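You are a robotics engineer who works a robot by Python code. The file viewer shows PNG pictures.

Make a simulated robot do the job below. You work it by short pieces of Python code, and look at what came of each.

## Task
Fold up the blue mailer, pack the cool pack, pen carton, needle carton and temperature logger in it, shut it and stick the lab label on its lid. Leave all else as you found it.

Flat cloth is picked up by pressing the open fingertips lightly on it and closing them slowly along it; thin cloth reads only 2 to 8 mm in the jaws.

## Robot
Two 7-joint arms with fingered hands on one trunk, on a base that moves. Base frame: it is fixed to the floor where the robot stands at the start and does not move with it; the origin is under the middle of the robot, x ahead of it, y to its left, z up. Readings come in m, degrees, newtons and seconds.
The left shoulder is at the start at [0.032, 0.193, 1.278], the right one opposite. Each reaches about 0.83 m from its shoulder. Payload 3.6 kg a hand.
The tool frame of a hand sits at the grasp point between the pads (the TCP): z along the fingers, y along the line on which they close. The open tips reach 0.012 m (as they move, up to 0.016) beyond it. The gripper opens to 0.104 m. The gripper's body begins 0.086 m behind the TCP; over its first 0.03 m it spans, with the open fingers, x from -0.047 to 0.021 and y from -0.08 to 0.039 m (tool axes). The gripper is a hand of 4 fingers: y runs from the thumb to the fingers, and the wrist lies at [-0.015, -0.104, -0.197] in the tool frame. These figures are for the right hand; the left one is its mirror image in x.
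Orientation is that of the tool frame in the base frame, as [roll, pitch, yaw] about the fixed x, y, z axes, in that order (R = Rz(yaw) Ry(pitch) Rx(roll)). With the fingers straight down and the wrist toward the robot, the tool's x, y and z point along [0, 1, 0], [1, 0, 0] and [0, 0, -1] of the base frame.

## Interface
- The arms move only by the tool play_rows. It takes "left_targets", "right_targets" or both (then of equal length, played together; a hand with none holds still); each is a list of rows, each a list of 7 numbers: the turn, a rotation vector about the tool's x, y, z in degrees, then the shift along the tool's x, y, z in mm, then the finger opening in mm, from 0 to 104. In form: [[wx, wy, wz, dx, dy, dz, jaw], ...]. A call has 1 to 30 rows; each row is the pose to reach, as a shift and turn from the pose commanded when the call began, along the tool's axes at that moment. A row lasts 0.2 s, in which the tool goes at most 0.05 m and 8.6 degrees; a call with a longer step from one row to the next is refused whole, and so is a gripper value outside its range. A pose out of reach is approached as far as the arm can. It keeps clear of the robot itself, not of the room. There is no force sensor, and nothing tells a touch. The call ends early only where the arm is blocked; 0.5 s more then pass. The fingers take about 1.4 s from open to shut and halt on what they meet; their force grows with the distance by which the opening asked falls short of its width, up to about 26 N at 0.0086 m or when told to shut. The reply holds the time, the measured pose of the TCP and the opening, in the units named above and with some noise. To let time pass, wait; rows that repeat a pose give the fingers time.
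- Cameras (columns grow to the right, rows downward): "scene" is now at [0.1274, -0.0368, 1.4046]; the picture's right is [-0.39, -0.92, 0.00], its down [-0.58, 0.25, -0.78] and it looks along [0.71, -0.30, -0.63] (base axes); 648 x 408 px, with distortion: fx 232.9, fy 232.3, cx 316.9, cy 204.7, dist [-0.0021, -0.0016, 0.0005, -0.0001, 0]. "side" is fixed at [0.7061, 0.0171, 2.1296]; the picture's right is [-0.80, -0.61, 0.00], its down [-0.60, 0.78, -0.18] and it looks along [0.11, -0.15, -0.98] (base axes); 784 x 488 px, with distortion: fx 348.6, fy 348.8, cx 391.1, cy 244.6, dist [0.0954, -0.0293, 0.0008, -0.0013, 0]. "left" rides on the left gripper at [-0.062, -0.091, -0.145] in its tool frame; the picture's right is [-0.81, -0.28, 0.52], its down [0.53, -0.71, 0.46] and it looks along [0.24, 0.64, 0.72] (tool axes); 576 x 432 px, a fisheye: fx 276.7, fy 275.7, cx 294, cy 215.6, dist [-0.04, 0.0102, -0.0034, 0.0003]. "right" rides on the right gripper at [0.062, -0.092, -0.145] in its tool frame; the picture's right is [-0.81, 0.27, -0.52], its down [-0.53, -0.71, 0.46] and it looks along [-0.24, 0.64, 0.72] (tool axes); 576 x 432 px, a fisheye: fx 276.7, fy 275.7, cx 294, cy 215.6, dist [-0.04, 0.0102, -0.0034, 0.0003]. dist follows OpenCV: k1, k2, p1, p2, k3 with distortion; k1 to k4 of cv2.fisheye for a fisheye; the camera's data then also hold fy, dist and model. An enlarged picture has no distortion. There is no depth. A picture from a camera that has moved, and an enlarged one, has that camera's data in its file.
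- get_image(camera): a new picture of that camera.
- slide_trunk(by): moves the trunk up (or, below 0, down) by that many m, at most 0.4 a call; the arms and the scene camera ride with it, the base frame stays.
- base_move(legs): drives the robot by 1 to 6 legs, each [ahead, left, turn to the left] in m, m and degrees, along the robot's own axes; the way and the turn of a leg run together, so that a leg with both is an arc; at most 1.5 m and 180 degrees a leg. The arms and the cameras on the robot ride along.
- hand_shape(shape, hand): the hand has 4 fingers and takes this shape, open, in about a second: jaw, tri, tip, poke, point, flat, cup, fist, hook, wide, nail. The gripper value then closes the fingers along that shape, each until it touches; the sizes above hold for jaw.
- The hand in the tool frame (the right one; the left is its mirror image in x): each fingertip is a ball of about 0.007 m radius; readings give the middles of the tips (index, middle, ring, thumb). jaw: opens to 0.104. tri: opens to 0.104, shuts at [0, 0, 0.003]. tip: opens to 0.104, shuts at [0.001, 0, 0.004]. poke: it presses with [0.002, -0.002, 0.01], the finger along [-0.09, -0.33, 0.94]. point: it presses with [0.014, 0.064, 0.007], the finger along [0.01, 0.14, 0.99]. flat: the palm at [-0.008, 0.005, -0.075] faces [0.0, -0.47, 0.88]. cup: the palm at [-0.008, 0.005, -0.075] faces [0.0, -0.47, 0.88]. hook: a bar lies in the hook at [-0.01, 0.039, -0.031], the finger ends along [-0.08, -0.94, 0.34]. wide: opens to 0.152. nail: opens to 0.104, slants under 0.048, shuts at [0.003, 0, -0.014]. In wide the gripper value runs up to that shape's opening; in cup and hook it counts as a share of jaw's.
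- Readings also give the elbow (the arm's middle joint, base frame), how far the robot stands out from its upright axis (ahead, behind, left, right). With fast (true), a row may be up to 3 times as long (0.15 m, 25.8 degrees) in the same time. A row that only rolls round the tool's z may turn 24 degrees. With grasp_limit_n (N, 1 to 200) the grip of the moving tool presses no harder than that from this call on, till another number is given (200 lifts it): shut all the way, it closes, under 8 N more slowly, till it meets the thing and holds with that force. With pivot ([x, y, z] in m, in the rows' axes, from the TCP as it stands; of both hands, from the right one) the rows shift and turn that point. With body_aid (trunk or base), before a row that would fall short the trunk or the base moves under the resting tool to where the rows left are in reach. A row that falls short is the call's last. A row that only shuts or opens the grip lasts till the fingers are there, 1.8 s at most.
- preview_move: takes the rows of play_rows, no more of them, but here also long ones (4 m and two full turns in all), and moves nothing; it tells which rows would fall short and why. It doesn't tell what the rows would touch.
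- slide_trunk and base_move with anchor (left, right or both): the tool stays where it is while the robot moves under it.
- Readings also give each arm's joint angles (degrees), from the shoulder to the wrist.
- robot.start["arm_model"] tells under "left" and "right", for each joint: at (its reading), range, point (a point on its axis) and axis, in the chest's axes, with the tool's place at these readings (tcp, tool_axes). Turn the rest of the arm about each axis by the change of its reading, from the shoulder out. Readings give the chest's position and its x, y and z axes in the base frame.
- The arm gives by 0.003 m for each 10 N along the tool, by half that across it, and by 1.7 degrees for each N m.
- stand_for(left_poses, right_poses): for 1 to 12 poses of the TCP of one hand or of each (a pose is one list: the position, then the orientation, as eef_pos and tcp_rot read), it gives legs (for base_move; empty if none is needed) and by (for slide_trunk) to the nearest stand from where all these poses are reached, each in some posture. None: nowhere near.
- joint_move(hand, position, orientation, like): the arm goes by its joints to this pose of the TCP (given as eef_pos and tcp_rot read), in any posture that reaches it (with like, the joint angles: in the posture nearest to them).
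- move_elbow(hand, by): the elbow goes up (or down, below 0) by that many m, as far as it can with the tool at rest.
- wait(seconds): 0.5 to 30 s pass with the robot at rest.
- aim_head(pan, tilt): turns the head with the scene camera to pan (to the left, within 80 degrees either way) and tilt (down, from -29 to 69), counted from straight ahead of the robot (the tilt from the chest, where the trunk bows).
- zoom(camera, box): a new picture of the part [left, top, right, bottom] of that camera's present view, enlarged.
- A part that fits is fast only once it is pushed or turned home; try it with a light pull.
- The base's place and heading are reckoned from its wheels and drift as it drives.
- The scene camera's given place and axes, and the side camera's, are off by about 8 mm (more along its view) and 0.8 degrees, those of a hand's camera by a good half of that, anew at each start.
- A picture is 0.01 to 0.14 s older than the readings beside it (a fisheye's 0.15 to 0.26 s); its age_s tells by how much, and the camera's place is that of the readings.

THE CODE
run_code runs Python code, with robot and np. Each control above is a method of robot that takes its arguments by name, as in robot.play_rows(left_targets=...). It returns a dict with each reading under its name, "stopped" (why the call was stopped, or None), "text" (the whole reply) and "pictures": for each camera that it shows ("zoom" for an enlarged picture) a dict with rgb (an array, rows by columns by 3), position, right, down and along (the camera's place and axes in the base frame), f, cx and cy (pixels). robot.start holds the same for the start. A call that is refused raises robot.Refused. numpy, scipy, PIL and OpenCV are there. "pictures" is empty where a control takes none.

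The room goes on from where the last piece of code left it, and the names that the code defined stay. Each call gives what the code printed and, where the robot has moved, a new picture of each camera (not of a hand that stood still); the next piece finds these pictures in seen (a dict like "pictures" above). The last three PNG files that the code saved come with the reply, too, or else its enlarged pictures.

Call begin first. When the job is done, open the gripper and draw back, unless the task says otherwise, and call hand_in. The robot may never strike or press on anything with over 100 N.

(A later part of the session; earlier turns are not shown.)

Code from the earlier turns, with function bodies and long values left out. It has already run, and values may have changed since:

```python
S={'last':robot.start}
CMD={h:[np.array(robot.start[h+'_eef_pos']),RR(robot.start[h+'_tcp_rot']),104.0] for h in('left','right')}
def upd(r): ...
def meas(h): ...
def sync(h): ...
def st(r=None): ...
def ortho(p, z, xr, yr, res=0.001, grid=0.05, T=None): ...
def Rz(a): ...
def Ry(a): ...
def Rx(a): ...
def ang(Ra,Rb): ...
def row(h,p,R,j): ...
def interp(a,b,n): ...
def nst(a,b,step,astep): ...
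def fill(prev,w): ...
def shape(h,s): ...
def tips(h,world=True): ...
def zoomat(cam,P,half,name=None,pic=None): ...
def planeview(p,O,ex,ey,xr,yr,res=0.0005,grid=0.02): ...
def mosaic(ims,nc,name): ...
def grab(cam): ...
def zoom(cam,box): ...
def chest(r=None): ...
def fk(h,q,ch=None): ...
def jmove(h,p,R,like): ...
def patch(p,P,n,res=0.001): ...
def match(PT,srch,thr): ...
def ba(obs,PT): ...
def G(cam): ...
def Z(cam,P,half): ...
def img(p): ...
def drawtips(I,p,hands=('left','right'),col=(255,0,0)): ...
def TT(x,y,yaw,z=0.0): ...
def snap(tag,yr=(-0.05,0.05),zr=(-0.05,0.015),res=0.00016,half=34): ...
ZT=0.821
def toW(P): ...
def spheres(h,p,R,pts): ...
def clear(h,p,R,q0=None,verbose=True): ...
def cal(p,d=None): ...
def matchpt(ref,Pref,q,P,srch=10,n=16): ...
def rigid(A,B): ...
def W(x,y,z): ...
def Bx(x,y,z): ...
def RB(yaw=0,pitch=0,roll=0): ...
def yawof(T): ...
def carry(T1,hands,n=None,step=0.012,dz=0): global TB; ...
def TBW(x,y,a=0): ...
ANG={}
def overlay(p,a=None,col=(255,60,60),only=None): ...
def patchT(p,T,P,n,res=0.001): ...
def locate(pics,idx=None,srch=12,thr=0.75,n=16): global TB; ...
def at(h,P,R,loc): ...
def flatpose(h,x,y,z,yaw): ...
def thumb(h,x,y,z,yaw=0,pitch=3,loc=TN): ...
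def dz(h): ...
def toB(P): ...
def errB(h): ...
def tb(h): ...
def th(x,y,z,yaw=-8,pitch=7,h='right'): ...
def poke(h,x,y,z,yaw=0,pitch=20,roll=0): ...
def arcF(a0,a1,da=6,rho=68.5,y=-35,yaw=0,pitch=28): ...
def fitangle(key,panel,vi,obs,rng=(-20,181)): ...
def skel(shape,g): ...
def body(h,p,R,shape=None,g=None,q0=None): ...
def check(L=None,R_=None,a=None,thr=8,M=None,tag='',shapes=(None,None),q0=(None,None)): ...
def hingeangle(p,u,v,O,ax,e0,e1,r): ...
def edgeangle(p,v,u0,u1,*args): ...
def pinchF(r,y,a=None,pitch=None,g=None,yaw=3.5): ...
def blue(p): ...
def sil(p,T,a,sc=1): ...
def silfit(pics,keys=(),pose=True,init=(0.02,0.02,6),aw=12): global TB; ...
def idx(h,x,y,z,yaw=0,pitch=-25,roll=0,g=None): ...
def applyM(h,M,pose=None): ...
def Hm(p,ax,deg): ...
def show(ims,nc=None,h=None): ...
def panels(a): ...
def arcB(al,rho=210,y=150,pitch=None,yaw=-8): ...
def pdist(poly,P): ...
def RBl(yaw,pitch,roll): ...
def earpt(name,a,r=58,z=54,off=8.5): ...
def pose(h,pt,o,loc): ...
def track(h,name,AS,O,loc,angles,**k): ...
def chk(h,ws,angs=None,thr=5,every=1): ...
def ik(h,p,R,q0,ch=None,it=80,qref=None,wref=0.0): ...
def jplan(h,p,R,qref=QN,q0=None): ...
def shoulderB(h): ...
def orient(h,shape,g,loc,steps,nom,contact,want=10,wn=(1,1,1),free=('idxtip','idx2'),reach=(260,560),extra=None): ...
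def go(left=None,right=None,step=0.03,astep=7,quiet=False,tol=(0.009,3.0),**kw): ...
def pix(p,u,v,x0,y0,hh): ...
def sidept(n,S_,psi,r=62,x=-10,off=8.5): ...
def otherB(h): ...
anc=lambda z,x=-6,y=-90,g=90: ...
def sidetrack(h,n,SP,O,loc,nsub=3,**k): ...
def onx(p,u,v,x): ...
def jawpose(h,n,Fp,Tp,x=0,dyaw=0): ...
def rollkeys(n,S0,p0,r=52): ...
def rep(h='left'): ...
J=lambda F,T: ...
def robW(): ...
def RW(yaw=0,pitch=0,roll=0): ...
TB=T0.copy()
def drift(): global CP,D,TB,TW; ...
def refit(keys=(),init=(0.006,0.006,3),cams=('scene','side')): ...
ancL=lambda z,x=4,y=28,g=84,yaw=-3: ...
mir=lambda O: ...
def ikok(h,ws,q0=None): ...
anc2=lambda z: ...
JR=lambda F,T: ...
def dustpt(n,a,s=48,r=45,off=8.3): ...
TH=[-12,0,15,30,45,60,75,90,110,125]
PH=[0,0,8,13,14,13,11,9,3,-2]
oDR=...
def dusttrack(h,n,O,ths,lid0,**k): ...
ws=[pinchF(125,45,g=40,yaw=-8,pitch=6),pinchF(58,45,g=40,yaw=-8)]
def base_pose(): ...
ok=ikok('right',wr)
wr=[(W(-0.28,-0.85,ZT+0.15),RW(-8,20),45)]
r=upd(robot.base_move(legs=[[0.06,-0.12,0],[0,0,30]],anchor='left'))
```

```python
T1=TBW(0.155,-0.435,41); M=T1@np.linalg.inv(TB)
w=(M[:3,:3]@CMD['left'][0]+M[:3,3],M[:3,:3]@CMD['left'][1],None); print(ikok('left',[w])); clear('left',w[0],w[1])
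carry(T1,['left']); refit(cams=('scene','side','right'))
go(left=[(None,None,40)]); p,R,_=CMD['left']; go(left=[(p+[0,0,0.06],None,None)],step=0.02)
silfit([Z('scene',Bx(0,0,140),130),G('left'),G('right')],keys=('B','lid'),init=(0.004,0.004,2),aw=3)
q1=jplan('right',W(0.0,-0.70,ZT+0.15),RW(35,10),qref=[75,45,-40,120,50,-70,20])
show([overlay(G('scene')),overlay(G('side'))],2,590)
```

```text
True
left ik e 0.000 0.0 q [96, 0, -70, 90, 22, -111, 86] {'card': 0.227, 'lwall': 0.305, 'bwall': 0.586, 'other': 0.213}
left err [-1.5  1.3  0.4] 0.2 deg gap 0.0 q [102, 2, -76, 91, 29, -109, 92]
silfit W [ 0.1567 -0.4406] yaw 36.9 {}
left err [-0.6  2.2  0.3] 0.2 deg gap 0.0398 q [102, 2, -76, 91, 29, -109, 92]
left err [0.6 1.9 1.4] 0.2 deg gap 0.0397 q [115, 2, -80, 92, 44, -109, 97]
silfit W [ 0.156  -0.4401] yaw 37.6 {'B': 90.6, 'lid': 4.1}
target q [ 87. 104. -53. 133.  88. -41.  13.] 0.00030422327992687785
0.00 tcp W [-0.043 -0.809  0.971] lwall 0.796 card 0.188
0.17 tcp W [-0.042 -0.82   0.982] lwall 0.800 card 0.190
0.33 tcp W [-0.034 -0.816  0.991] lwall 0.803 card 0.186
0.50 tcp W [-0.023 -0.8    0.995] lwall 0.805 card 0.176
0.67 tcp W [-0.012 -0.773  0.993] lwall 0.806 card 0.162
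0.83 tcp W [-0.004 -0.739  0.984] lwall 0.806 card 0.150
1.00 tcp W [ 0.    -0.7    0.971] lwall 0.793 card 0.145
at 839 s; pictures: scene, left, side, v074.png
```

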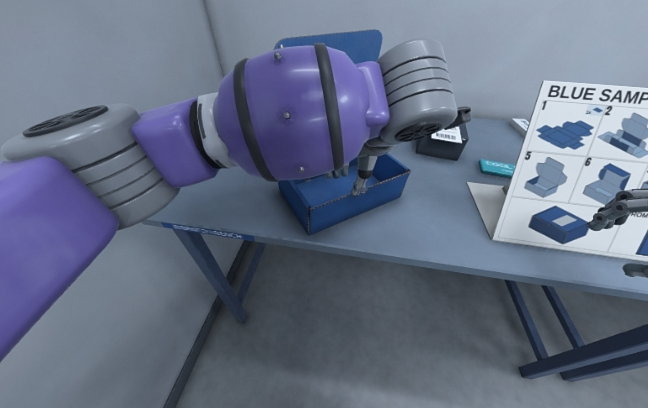

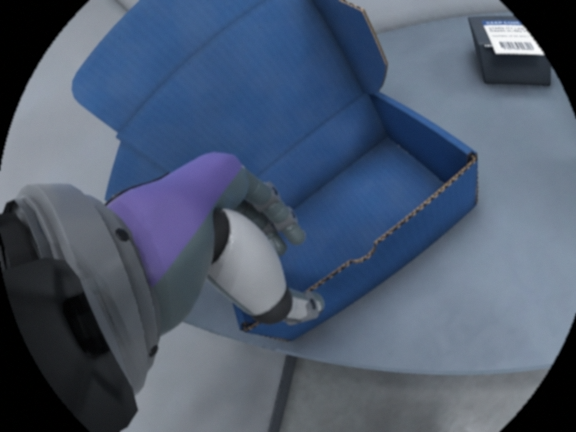

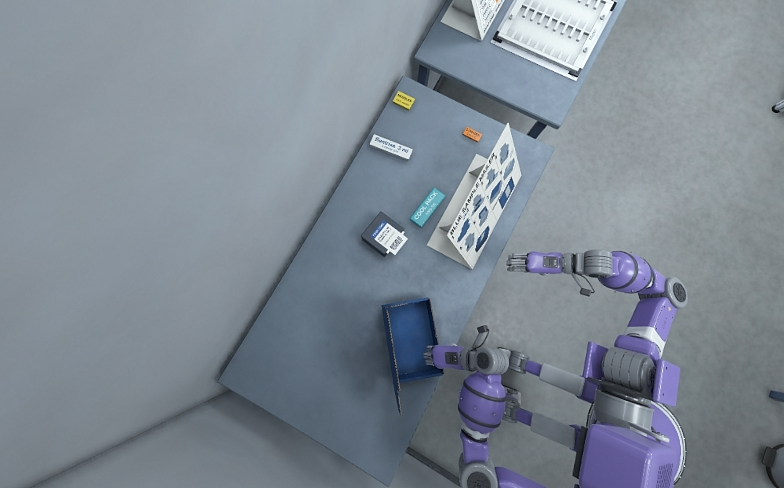

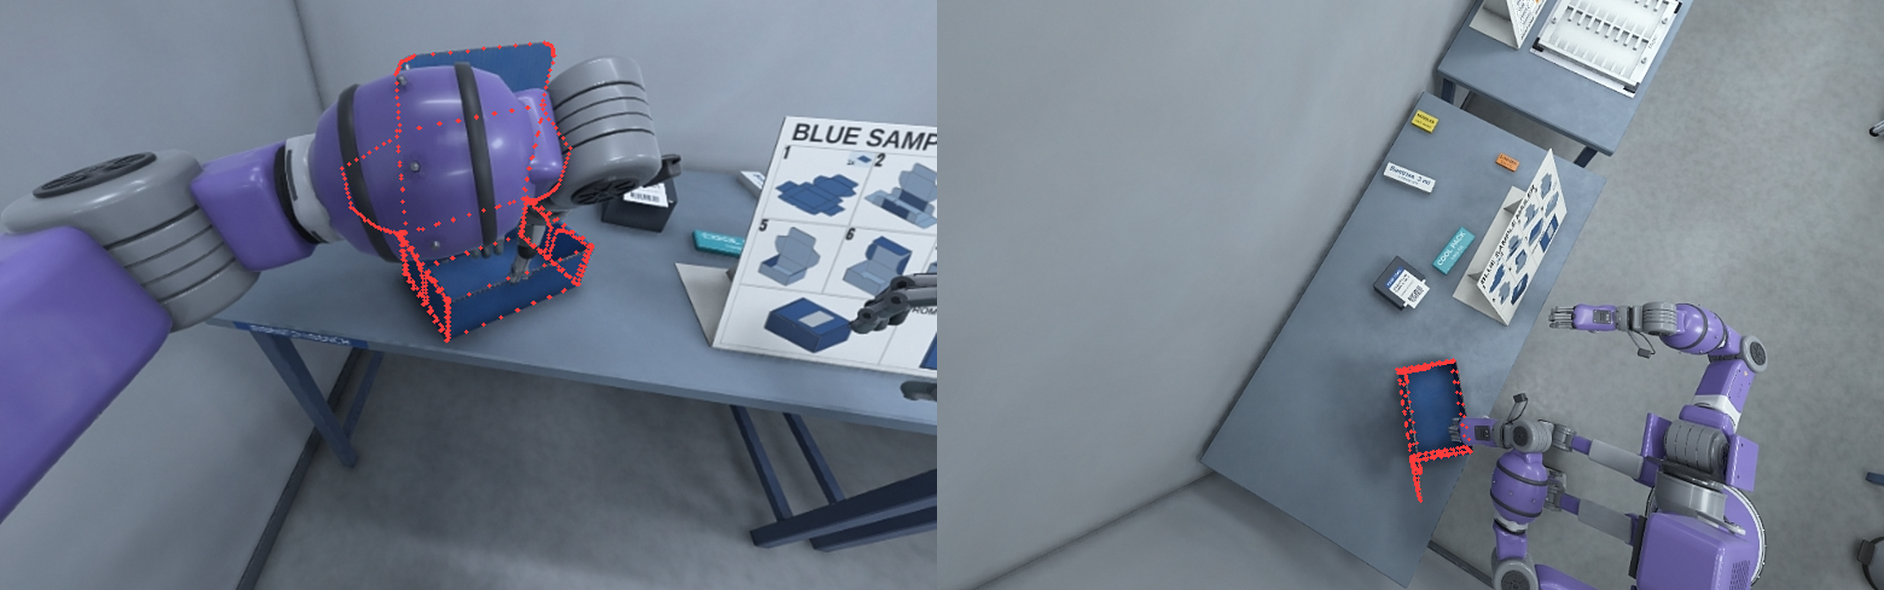

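```python
wl=[(Bx(-80,110,150),RB(-30,15),40),(Bx(-30,230,150),RB(-75,30),40)]
chk('left',wl,thr=15); ok=ikok('left',wl); print(ok); assert ok
go(left=wl); shape('left','poke')
ancR=lambda z,x=-2,y=8,g=88,yaw=3:(Bx(x,y,z),RB(yaw,0),g)
p,R=Bx(-40,-30,150),RB(3,8)
q1=jplan('right',p,R,qref=[85,30,-45,100,50,-75,15])
jmove('right',p,R,q1)
chk('right',[ancR(125),ancR(60),ancR(14)],thr=8)
go(right=[ancR(125)]); go(right=[ancR(22)],step=0.02); go(right=[ancR(2)],step=0.005,tol=(0.017,4))
lid0=ANG['lid']=90-ANG['B']+3
oDL=np.array(mir(oDR))
q=(None,None)
for t,f,w in zip(TH+[138],PH+[-2],dusttrack('left','L',oDL,TH+[138],lid0)): q=check(w,None,dict(ANG,DL=max(t,0),lid=lid0+f),thr=5,q0=q,tag=t)
```

```text
0 L q=[117, 24, -82, 123, 38, -98, 87]
1 L q=[122, 72, -95, 127, 70, -20, 19] |LWALL upper 27
True
left err [0.5 2.  0.8] 0.1 deg gap 0.0397 q [119, 72, -92, 127, 70, -20, 17]
target q [ 90.  37. -38. 102.  56. -80.  15.] 2.284353994381278e-05
0.00 tcp W [-0.044 -0.808  0.972] lwall 0.795 card 0.189
0.17 tcp W [-0.005 -0.834  1.005] lwall 0.804 card 0.166
0.33 tcp W [ 0.048 -0.812  1.036] lwall 0.805 card 0.132
0.50 tcp W [ 0.099 -0.749  1.05 ] lwall 0.799 card 0.105
0.67 tcp W [ 0.135 -0.663  1.04 ] lwall 0.722 card 0.131
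0.83 tcp W [ 0.149 -0.572  1.012] lwall 0.643 card 0.176
1.00 tcp W [ 0.143 -0.488  0.971] lwall 0.578 card 0.147
None [89.9, 36.3, -37.6, 101.8, 54.8, -80.6, 14.6] [0.5908, 0.0078, 0.9705]
0 R q=[96, 26, -44, 90, 52, -85, 15] |lid:mid1 4,mid2 7
1 R q=[89, 26, -46, 89, 48, -78, 14]
2 R q=[84, 26, -48, 87, 46, -72, 13] |base:midtip 0,idxtip 0,thbtip 1 |table:midtip 3
right err [-0.1 -0.3  1. ] 0.5 deg gap 0.0856 q [96, 25, -44, 89, 52, -85, 15]
right err [0.8 0.6 0. ] 0.5 deg gap 0.0888 q [85, 26, -47, 88, 46, -74, 13]
right err [ 1.6  0.5 11. ] 0.9 deg gap 0.0875 q [84, 26, -47, 87, 45, -71, 12]
-12 L q=[127, 31, -136, 51, 43, 70, 63]
0 L q=[127, 31, -136, 51, 43, 71, 64] |DL:idxtip 2,idx2 2
15 L q=[130, 36, -136, 64, 44, 64, 59] |DL:idxtip 2,idx2 3
30 L q=[132, 41, -135, 76, 47, 53, 52] |DL:idxtip 2,idx2 3
45 L q=[133, 44, -133, 85, 50, 44, 44] |DL:idxtip 2,idx2 3
60 L q=[131, 47, -128, 92, 56, 35, 35] |DL:idxtip 2,idx2 3
75 L q=[127, 48, -123, 95, 62, 30, 27] |DL:idxtip 2,idx2 3
90 L q=[121, 50, -115, 98, 71, 24, 14] |DL:idxtip 2,idx2 3
110 L q=[112, 50, -102, 105, 116, 21, -37] |DL:idxtip 2,idx2 2
125 L q=[115, 46, -108, 108, 134, 35, -53] |DL:idxtip 2,idx2 3
138 L q=[115, 44, -107, 106, 134, 35, -52] |DL:idxtip 2,idx2 3
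at 851 s; pictures: scene, right, left, side
```

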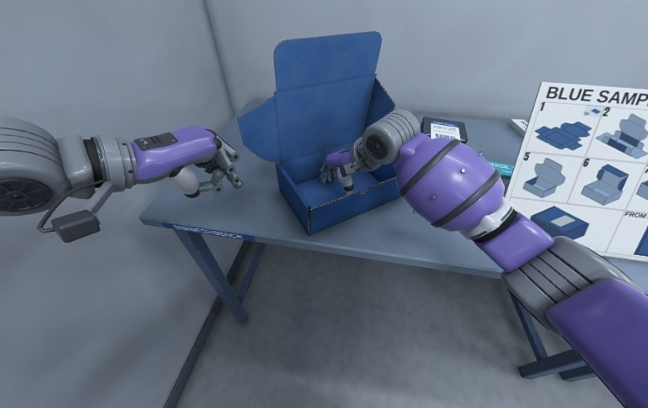

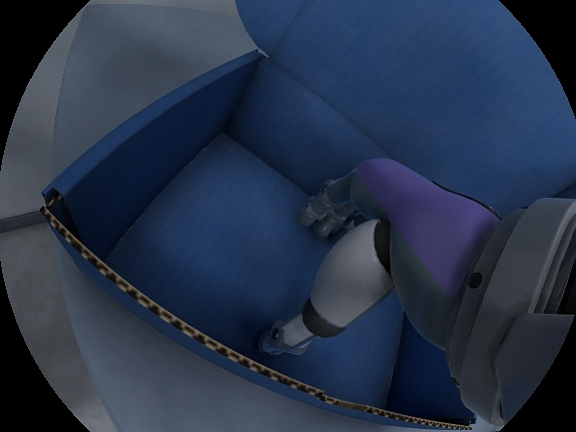

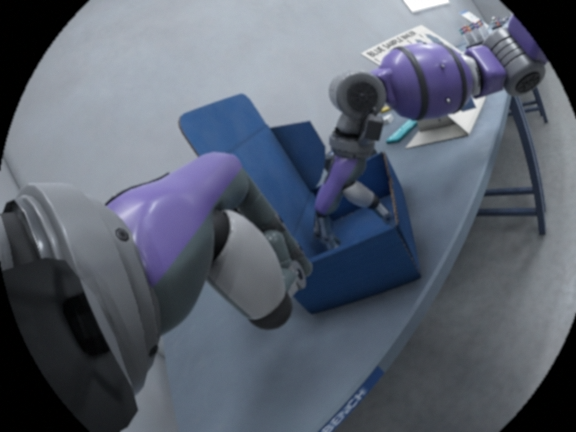

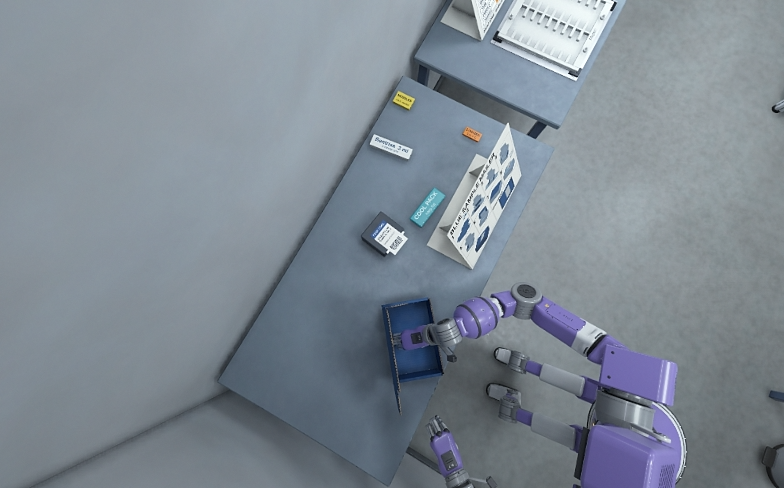

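```python
print(toW(np.array(S['last']['left_elbow'])) if 'left_elbow' in S['last'] else [k for k in S['last'] if 'elb' in k])
r=upd(robot.move_elbow(hand='left',by=-0.16)); print(r['stopped'],r['left_joint angles']); sync('left')
pre=[poke('left',50,235,138,-92,42,-2),poke('left',108,232,132,-100,50,-4),poke('left',108,158,132,-100,50,-4)]
chk('left',pre,thr=10); ok=ikok('left',pre); print(ok); assert ok
for w in pre:
    go(left=[w],step=0.025); clear('left',*meas('left'))
go(left=dusttrack('left','L',oDL,np.arange(-10,101,5),lid0),step=0.012)
ANG.update(DL=95,lid=lid0+8)
pz=[Z('scene',Bx(0,0,140),115),G('left'),Z('side',Bx(30,0,140),60)]
silfit(pz,keys=('B','lid','DL'),init=(0.002,0.002,1),aw=6)
show([overlay(p) for p in pz],3,480); print(errB('right'))
```

```text
[[-0.3782  0.0272  1.1147]]
None [60.7, 52.9, -20.3, 127.0, 71.6, -52.2, -0.9]
0 L q=[68, 43, -18, 90, 113, -62, -55]
1 L q=[84, 31, -20, 51, 121, -84, -77]
2 L q=[90, 23, -23, 44, 117, -79, -79]
True
left err [ 0.1 -1.9 -0.8] 0.1 deg gap 0.0001 q [67, 42, -16, 90, 111, -63, -55]
left ik e 0.000 0.0 q [67, 41, -17, 90, 111, -63, -55] {'card': 0.581, 'lwall': 0.092, 'bwall': 0.622, 'other': 0.231}
left err [ 0.7 -1.3 -0.6] 0.4 deg gap 0.0001 q [84, 30, -18, 50, 119, -85, -77]
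left ik e 0.000 0.0 q [85, 30, -18, 50, 119, -85, -77] {'card': 0.618, 'lwall': 0.048, 'bwall': 0.569, 'other': 0.271}
left err [ 0.8 -0.8  0.1] 0.6 deg gap 0.0001 q [90, 22, -20, 43, 114, -81, -78]
left ik e 0.000 0.0 q [90, 21, -20, 43, 114, -81, -79] {'card': 0.557, 'lwall': 0.106, 'bwall': 0.523, 'other': 0.209}
left err [ 1.4 -2.3 -0.5] 0.3 deg gap 0.0001 q [60, 30, -25, 102, 83, -31, -38]
silfit W [ 0.1542 -0.4397] yaw 37.7 {'B': 89.9, 'lid': 8.5, 'DL': 101.4}
scaled 0.8767881864328565
[ 1.6  0.7 11. ]
at 863 s; pictures: scene, left, side, v075.png
```

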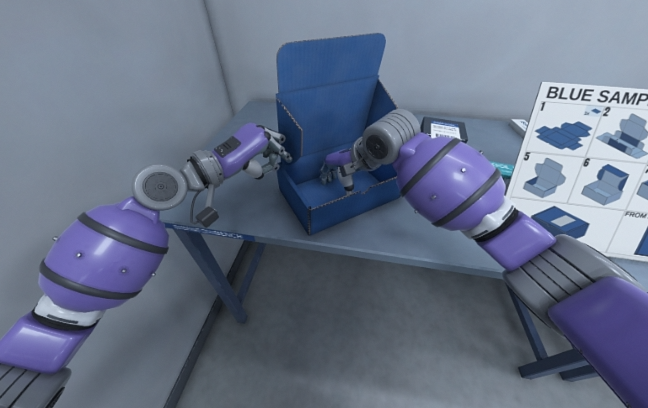

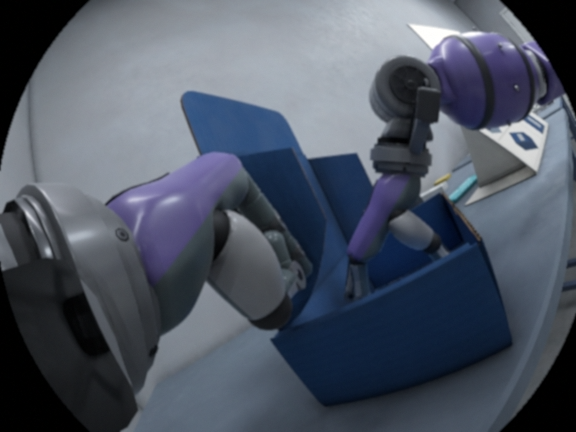

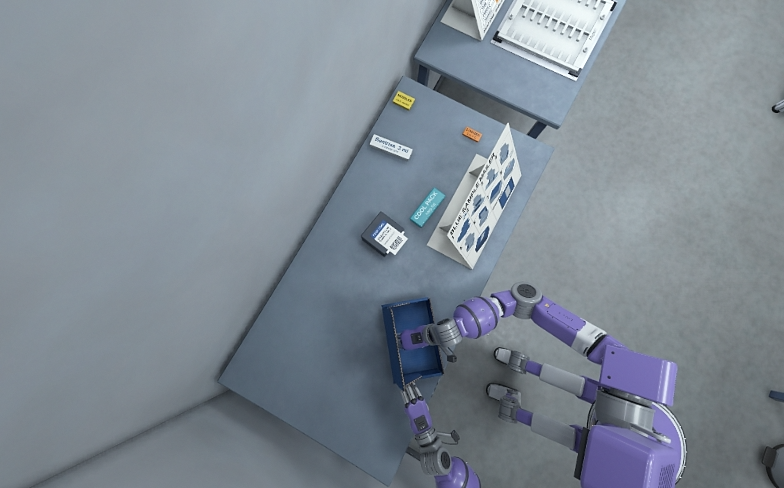

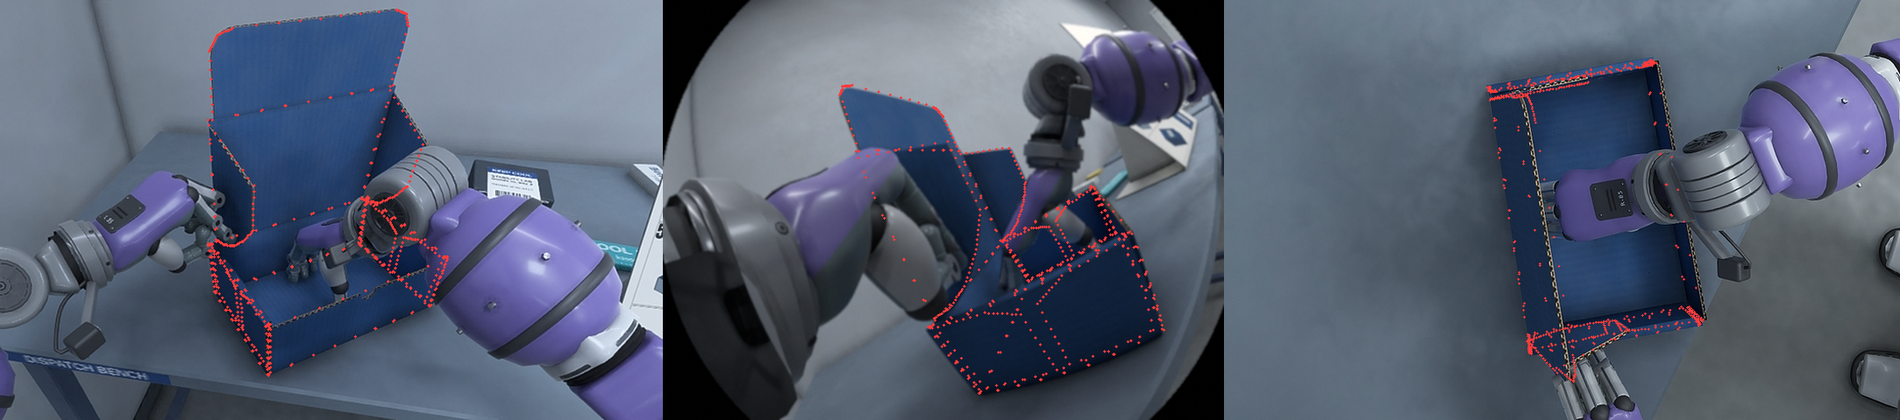

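```python
lid0=90-ANG['B']+2
go(left=dusttrack('left','L',oDL,np.r_[np.arange(104,133,4),135],lid0),step=0.012)
ANG.update(DL=133,lid=lid0); pz=[Z('scene',Bx(0,0,140),115),Z('side',Bx(30,0,140),60)]
silfit(pz,keys=('lid','DL'),init=(0.002,0.002,1),aw=4); ov=[overlay(p) for p in pz]
go(left=dusttrack('left','L',oDL,np.arange(128,79,-8),lid0)+[poke('left',35,165,128,-85,50,-2),poke('left',15,190,135,-80,45,-2)],step=0.012)
ANG.update(DL=90)
pz=[Z('scene',Bx(0,0,140),115),Z('side',Bx(30,0,140),45)]
silfit(pz+[G('left')],keys=('B','lid','DL','DR'),init=(0.002,0.002,1),aw=5)
show(ov+[overlay(p) for p in pz],2,540); print(errB('right')); clear('left',*meas('left'))
```

```text
left err [-0.8 -0.1 -0.5] 0.2 deg gap 0.0001 q [56, 17, -21, 106, 43, -30, -16]
silfit W [ 0.154  -0.4403] yaw 38.1 {'lid': 1.5, 'DL': 135.8}
left err [ 1.6 -2.4 -0.2] 0.2 deg gap 0.0001 q [61, 47, -26, 110, 96, -35, -35]
silfit W [ 0.1548 -0.44  ] yaw 37.8 {'B': 89.7, 'lid': 3.9, 'DL': 86.8, 'DR': 92.9}
[ 1.6  0.6 11. ]
left ik e 0.000 0.0 q [61, 47, -26, 109, 95, -35, -34] {'card': 0.525, 'lwall': 0.093, 'bwall': 0.639, 'other': 0.172}
at 869 s; pictures: scene, left, side, v076.png
```

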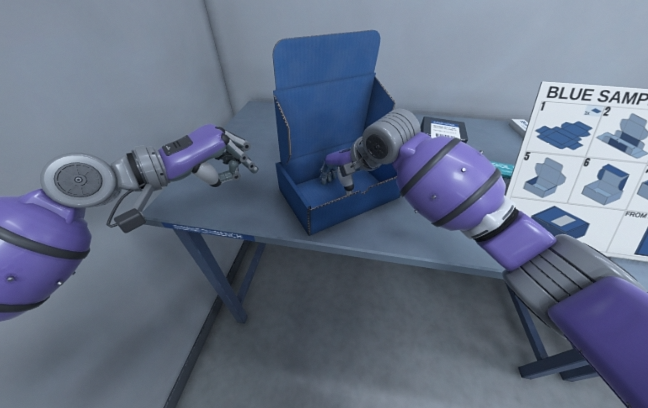

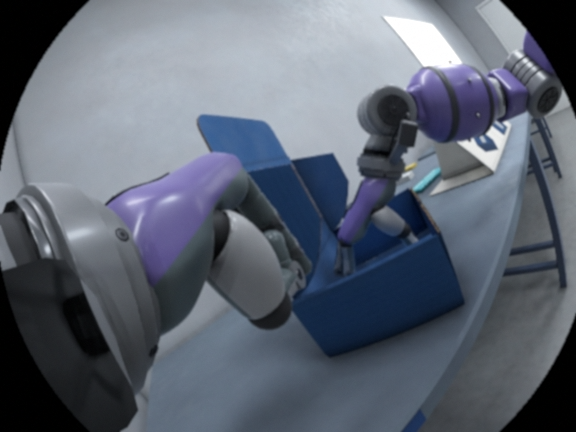

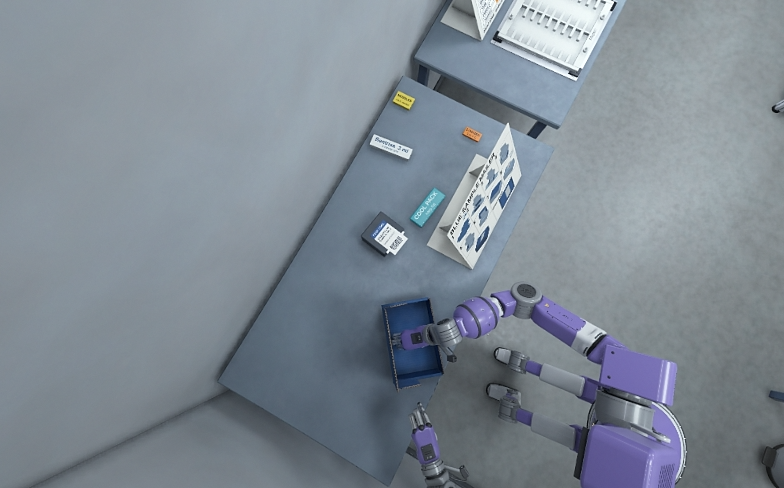

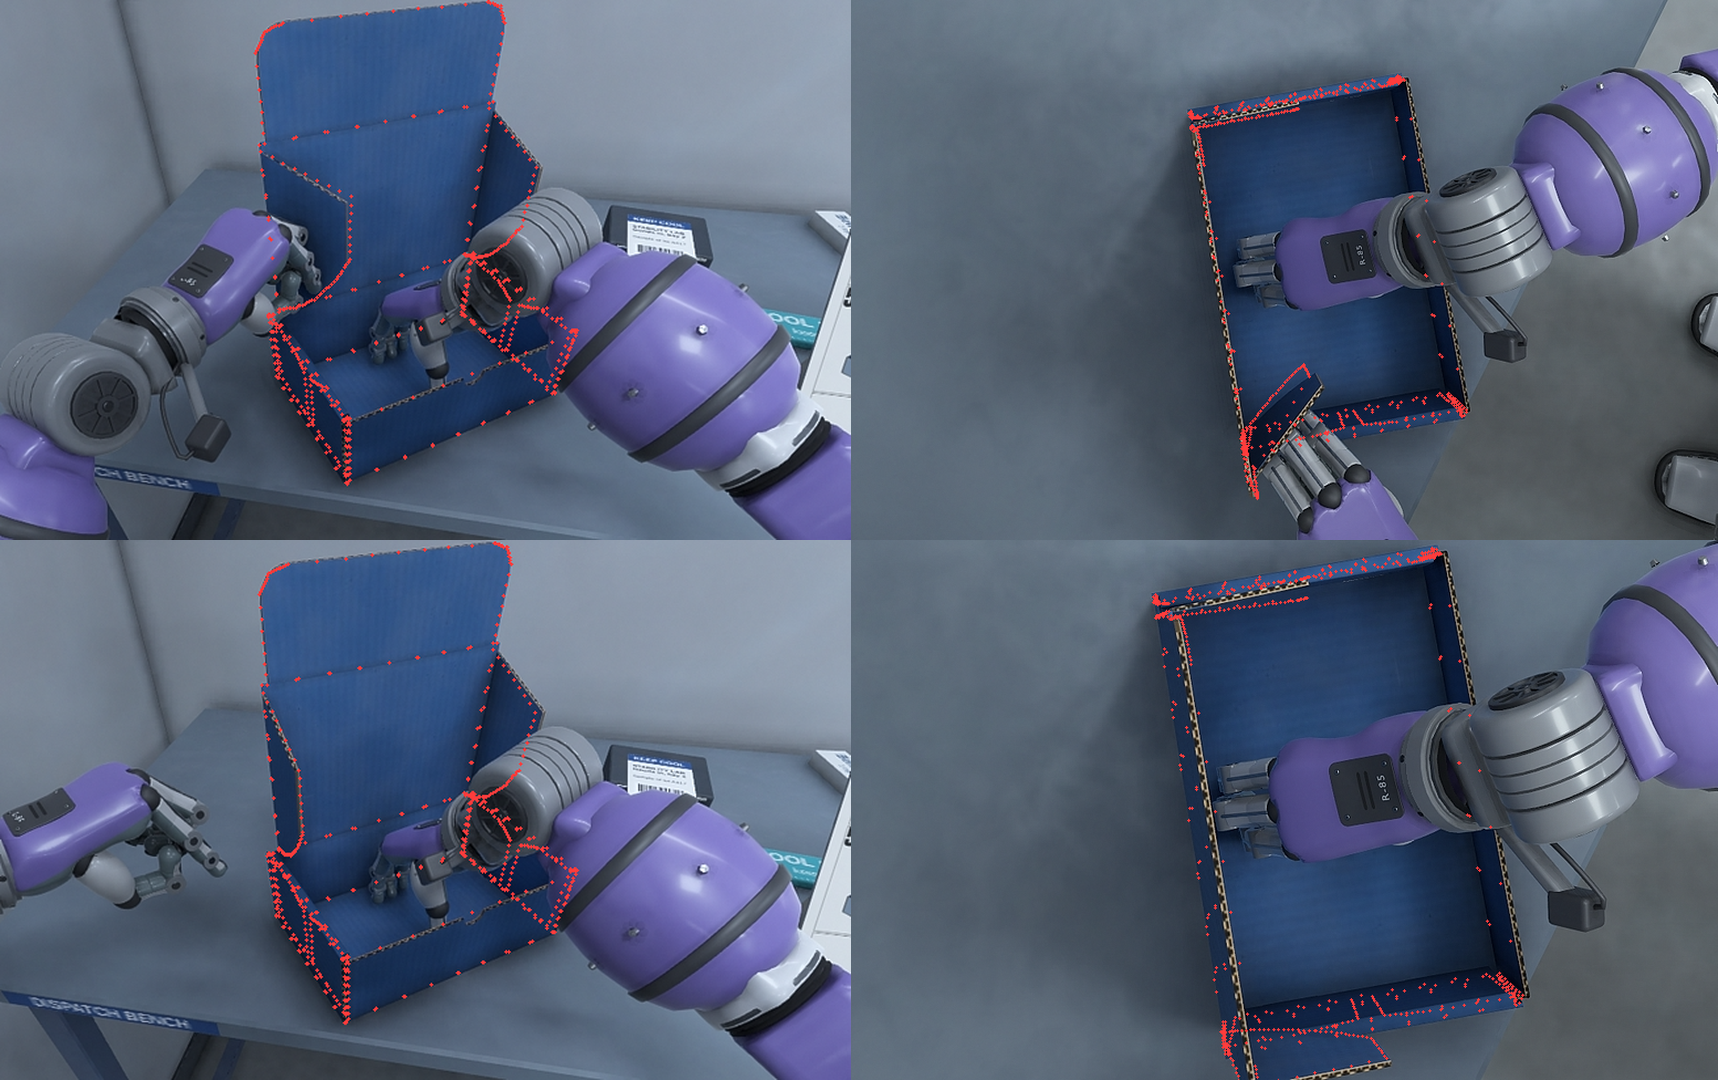

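```python
ANG.update(DL=87,DR=87)
anc3=lambda z:ancR(z,x=-8,y=-66,g=88,yaw=14)
go(right=[ancR(26)],step=0.01)
chk('right',[anc3(26),anc3(12)],thr=10)
go(right=[anc3(26)],step=0.02)
go(left=[poke('left',-40,170,150,-55,35,0)]); 
r=upd(robot.slide_trunk(by=0.13,anchor='both')); print(r['stopped']); sync('left'); sync('right'); st(); print(robW()[:2],shoulderB('left'),shoulderB('right'))
upd(robot.aim_head(pan=0,tilt=45))
go(right=[anc3(22)],step=0.02); go(right=[anc3(2)],step=0.005,tol=(0.017,4))
shape('left','jaw'); go(left=[(None,None,40)],quiet=True)
silfit([Z('scene',Bx(0,0,140),115),G('left'),Z('side',Bx(30,0,140),60)],keys=('B','lid','tuck'),init=(0.002,0.002,1),aw=3)
def tuckpt(a,r=62,y=80,off=0):
    T=panels(a)[1]['tuck']; return (T@[324+r,y,1.35-off,1])[:3]
def tk(phi,th_,pitch,g=None,r=62,y=78):
    a=dict(ANG,lid=phi+90-ANG['B'],tuck=th_); R=RB(0,pitch)
    return (Bx(*tuckpt(a,r,y))-R@[0,0,0.003],R,g),a
KT=[(3.6,2,20),(14,4,25),(24,7,32),(22,20,38),(17,40,48),(11,60,58),(6,80,68),(2,100,76)]
q=(None,None)
for k in KT:
    w,a_=tk(*k,g=0); q=check(w,None,a_,thr=6,q0=q,tag=k)
show([overlay(G('scene')),overlay(G('left'))],2,590)
```

```text
right err [0.2 0.  1.1] 0.2 deg gap 0.0888 q [86, 26, -47, 88, 47, -74, 13]
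0 R q=[88, 31, -44, 76, 63, -70, -13] |DR:palm 10
1 R q=[87, 31, -44, 75, 62, -68, -13] |base:midtip -2,idxtip -2,thbtip -1 |table:midtip 1
right err [0.4 0.3 0.6] 0.7 deg gap 0.0888 q [88, 30, -43, 75, 63, -70, -14]
left err [ 0.3 -1.3 -0.8] 0.4 deg gap 0.0001 q [61, 35, -30, 136, 24, -67, 29]
None
t 875.4 stopped None
  left [0.4435, 0.1448, 0.9722] [145.1, -0.1, 82.4] gap 0.0001 poke q [37.1, 34.9, -36.6, 118.8, 12.5, -40.4, 28.1] elb [-0.0131, 0.2932, 1.0033]
  right [0.637, 0.0085, 0.8469] [-179.7, -0.4, 152.0] gap 0.0888 jaw q [74.3, 18.8, -47.4, 43.1, 67.4, -51.9, -34.6] elb [0.3576, -0.2364, 1.0962]
(array([-0.454, -0.479,  1.26 ]), np.float64(11.4)) [-402.3864  506.4106  432.906 ] [-573.6167  161.3479  432.906 ]
right err [ 0.6 -1.7  1.1] 0.3 deg gap 0.0888 q [74, 19, -47, 43, 67, -51, -35]
right err [ 3.4 -1.1 10.9] 1.1 deg gap 0.086 q [74, 16, -47, 37, 69, -48, -39]
silfit W [ 0.1549 -0.4402] yaw 38.0 {'B': 89.5, 'lid': 3.9, 'tuck': 2.1}
(3.6, 2, 20) L q=[80, -10, -34, 74, -22, -98, 51] |tuck:thbtip -1,ringtip 0,idxtip 0
(14, 4, 25) L q=[74, -10, -40, 84, -28, -102, 53] |tuck:thbtip -1,idxtip 0,midtip 0
(24, 7, 32) L q=[68, -9, -49, 91, -36, -104, 56] |tuck:thbtip -1,midtip 0,idxtip 0
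(22, 20, 38) L q=[66, -7, -53, 92, -41, -102, 59] |tuck:thbtip -1,idxtip 0,midtip 0
(17, 40, 48) L q=[64, -4, -59, 91, -48, -99, 65] |tuck:thbtip -1,idxtip 0,midtip 0; hands: Lcam-Rfore 13
(11, 60, 58) L q=[63, -2, -65, 87, -56, -95, 73] |tuck:thbtip -1,midtip 0,idxtip 0; hands: Lcam-Rfore 0
(6, 80, 68) L q=[63, -1, -70, 79, -65, -93, 83] |tuck:thbtip -2,idxtip -1,midtip -1; hands: Lcam-Rfore 4
(2, 100, 76) L q=[63, -1, -73, 69, -71, -92, 93] |tuck:thbtip -2,thb2 -2,midtip -1; hands: Lcam-Rcam 12
at 882 s; pictures: scene, right, left, side, v077.png
```

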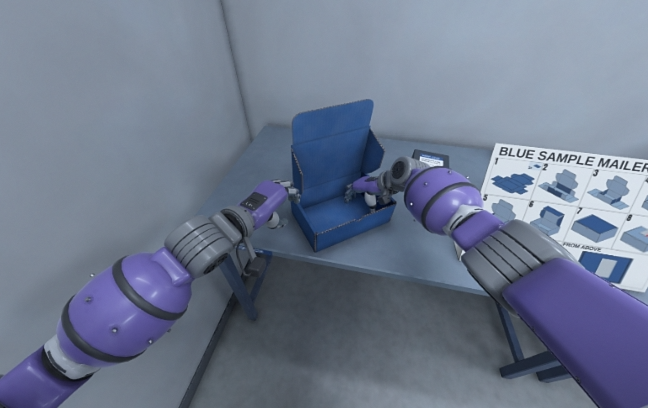

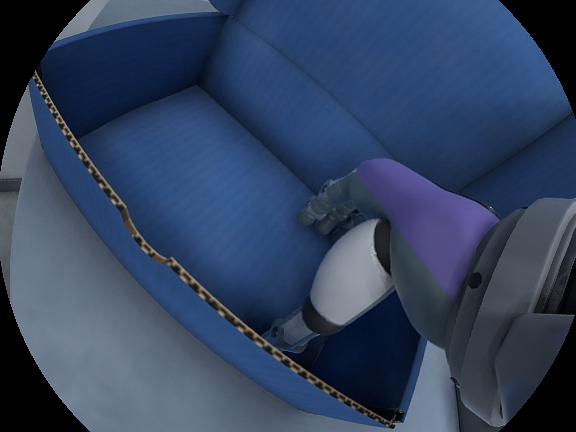

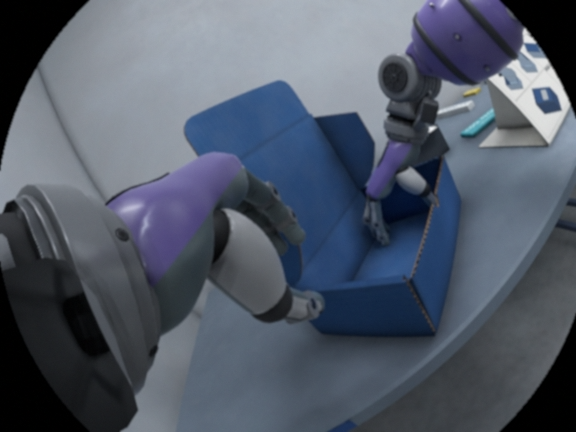

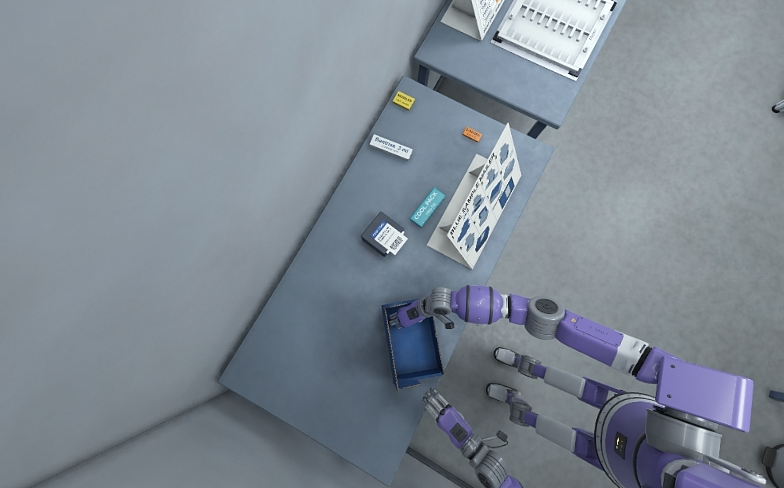

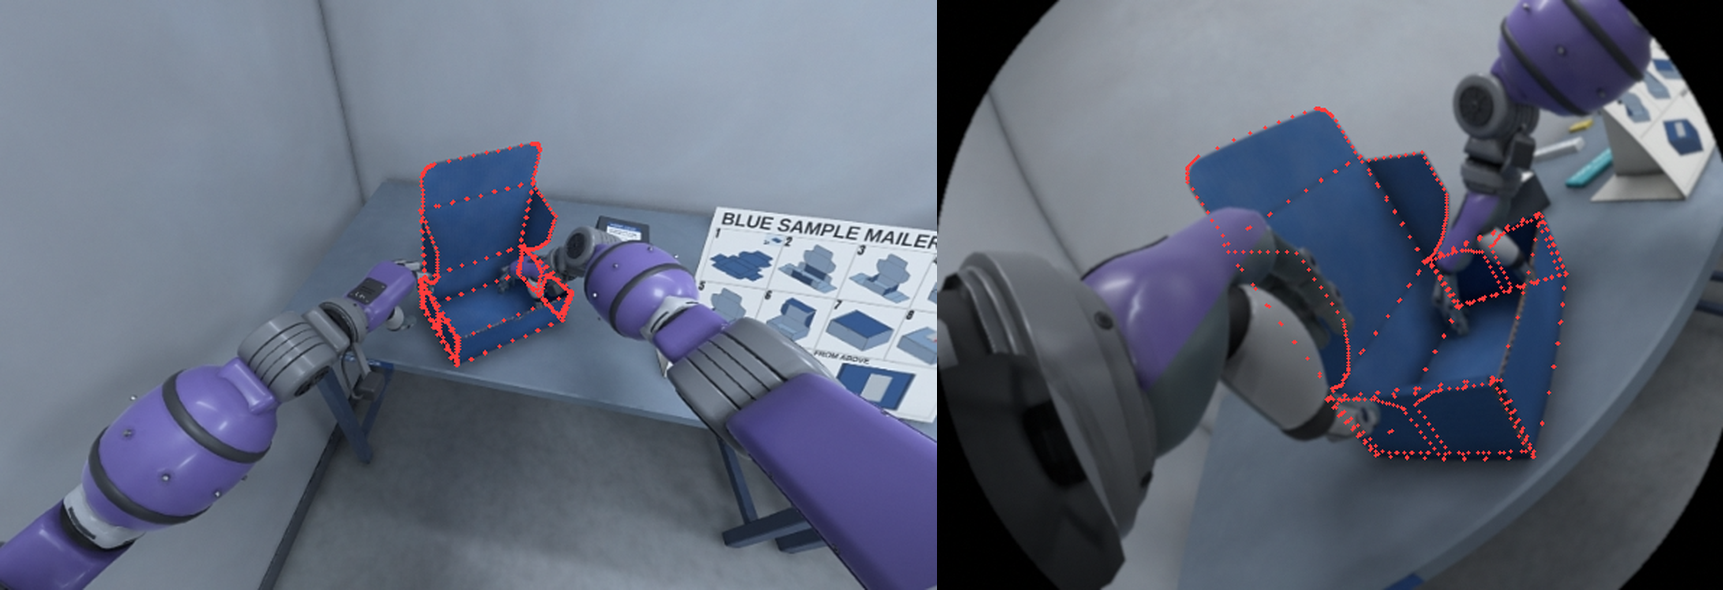

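```python
def tk(phi,th_,pitch,g=None,r=60,y=68,lean=28):
    a=dict(ANG,lid=phi+90-ANG['B'],tuck=th_); R=RB(0,pitch)@Ry(-lean)
    return (Bx(*tuckpt(a,r,y))-R@[0,0,0.003],R,g),a
w,_=tk(*KT[0]); print('wrist dir',toB(w[0]+w[1]@[0.015,-0.104,-0.197]))
q=(None,None)
for k in KT:
    w,a_=tk(*k,g=0); q=check(w,None,a_,thr=6,q0=q,tag=k)
w0,_=tk(*KT[0],g=40); z0=w0[1][:,2]
pre=[(Bx(-70,170,260),RB(-35,35),40),(Bx(-30,130,360),RB(-10,25)@Ry(-20),40),(w0[0]+[0,0,0.055],w0[1],40),w0]
chk('left',pre,thr=10); print(ikok('left',pre))
```

```text
wrist dir [[-88.74   175.1385 426.6642]]
(3.6, 2, 20) L q=[66, -4, -26, 92, -11, -81, 57] |tuck:thbtip -1,idxtip -1,idx2 1
(14, 4, 25) L q=[60, -3, -31, 101, -18, -82, 59] |tuck:thbtip -1,idxtip 0,midtip 1
(24, 7, 32) L q=[53, -2, -39, 108, -28, -80, 63] |tuck:thbtip -1,idxtip 0,midtip 0
(22, 20, 38) L q=[51, 0, -42, 108, -34, -75, 65] |tuck:thbtip -1,midtip 0,idxtip 0
(17, 40, 48) L q=[49, 3, -46, 106, -45, -67, 72] |tuck:thbtip -1,midtip -1,ringtip -1
(11, 60, 58) L q=[47, 6, -49, 102, -58, -60, 81] |tuck:midtip -1,thbtip -1,ringtip -1
(6, 80, 68) L q=[47, 8, -52, 94, -74, -55, 94] |tuck:ringtip -2,midtip -2,thbtip -2
(2, 100, 76) L q=[48, 9, -55, 85, -87, -56, 108] |tuck:ringtip -4,midtip -3,thbtip -2
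0 L q=[43, 16, -37, 134, -11, -82, 34]
1 L q=[63, -3, -27, 120, -11, -102, 42]
2 L q=[72, -8, -21, 91, -12, -86, 51]
3 L q=[65, -7, -22, 92, -14, -80, 53]
True
at 882 s; pictures: none, as the robot has not moved
```

```python
go(left=pre[:3]); 
go(left=[pre[3]],step=0.012)
a0=Z('scene',Bx(70,60,290),45)
go(left=[(None,None,0)],grasp_limit_n=200); upd(robot.wait(seconds=0.5)); print(S['last']['left_finger_gap'],errB('left'))
def tktrack(K,n=4):
    K=np.array(K,float); return [tk(*(K[i]*(1-t)+K[i+1]*t))[0] for i in range(len(K)-1) for t in np.linspace(0,1,n+1)[1:]]
go(left=tktrack(KT[:5]),step=0.01,tol=(0.012,4))
ANG.update(tk(*KT[4])[1])
pz=[Z('scene',Bx(0,0,170),95),G('left'),G('right')]
show([drawtips(overlay(a0),a0,('left',))]+[overlay(p) for p in pz],2,520); print(errB('right'))
```

```text
left err [0.3 1.2 0.9] 0.3 deg gap 0.0395 q [82, 9, -42, 92, 6, -87, 73]
left err [-2.   1.9  1.2] 0.1 deg gap 0.0395 q [76, 10, -44, 93, 2, -82, 75]
left err [-1.4  2.1  0.5] 0.3 deg gap 0.0001 q [76, 10, -44, 93, 2, -82, 75]
0.0001 [-1.8  2.   0.5]
left err [-5.3  3.2  7.5] 0.7 deg gap 0.0001 q [66, 15, -66, 108, -35, -82, 88]
[4.1 0.3 9.6]
at 894 s; pictures: scene, left, side, v078.png
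```

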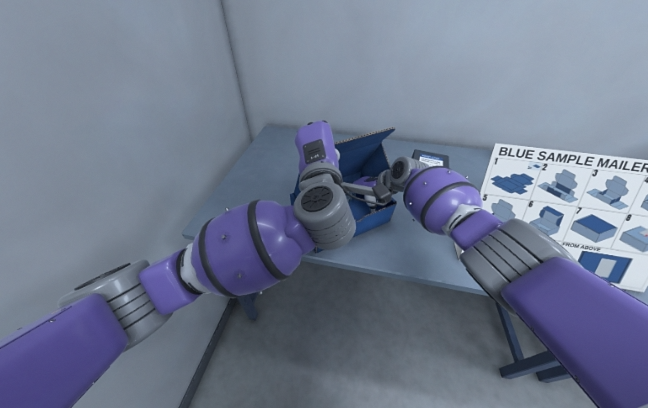

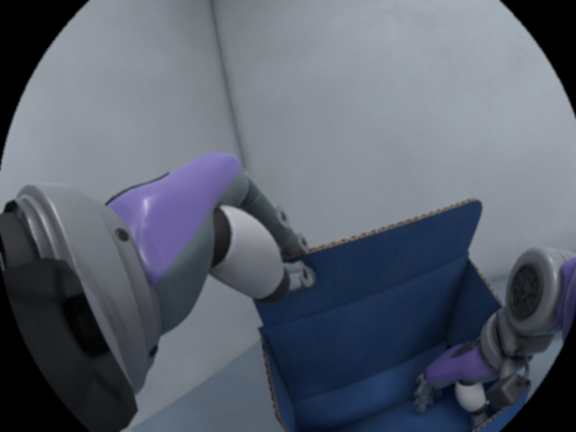

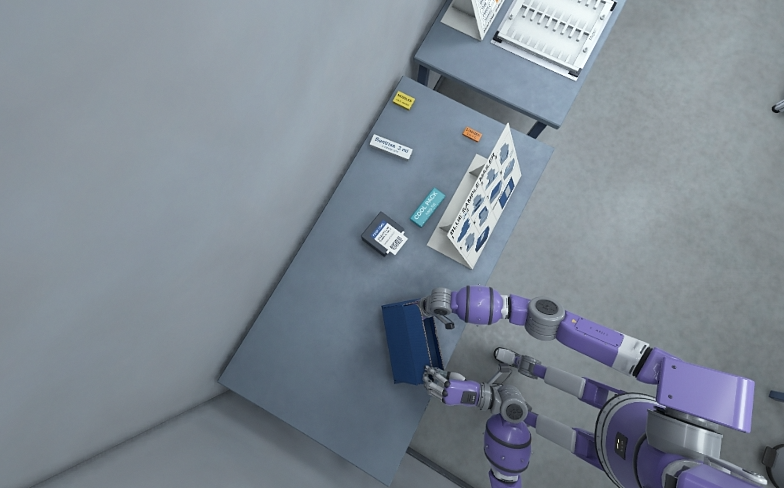

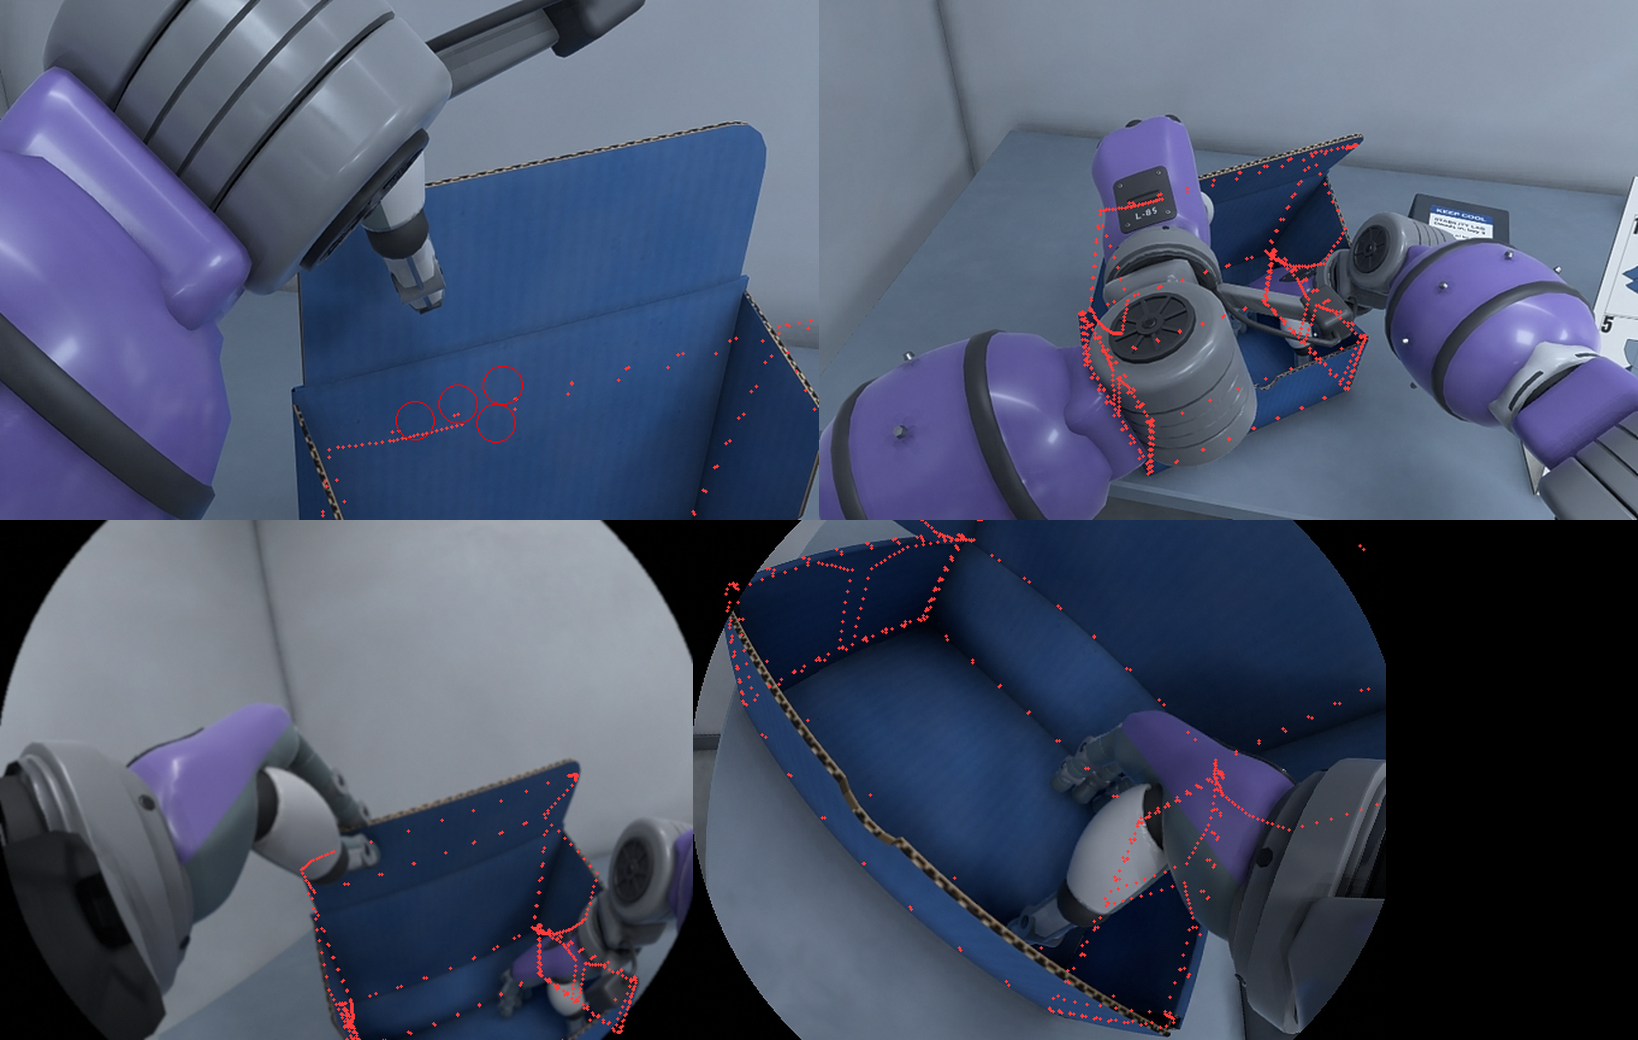

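```python
ANG.update(lid=27,tuck=4)
pz=[Z('scene',Bx(0,0,170),95),G('left'),Z('side',Bx(0,0,170),50)]
silfit(pz,keys=('B','lid','tuck'),init=(0.002,0.002,1),aw=5)
ov=[overlay(p) for p in pz]
print(toB(tips('left')).round(1), tuckpt(ANG,60,68))
p,R=meas('left'); go(left=[(p,None,None)],step=0.005); print(errB('right'))
show(ov+[img(Z('left',Bx(0,-110,230),50))],2,520)
```

```text
silfit W [ 0.1534 -0.4418] yaw 38.7 {'B': 88.7, 'lid': 25.7, 'tuck': 15.7}
[[-15.3  66.  281.5]
 [-10.4  82.  275.3]
 [ -7.   98.  271.2]
 [-21.1  71.6 270.6]] [-20.3195  68.     275.3094]
left err [-1.3 -0.8  1.5] 0.1 deg gap 0.0001 q [66, 14, -66, 109, -34, -83, 88]
[ 5.  -1.9 10.3]
at 895 s; pictures: scene, side, v079.png
```

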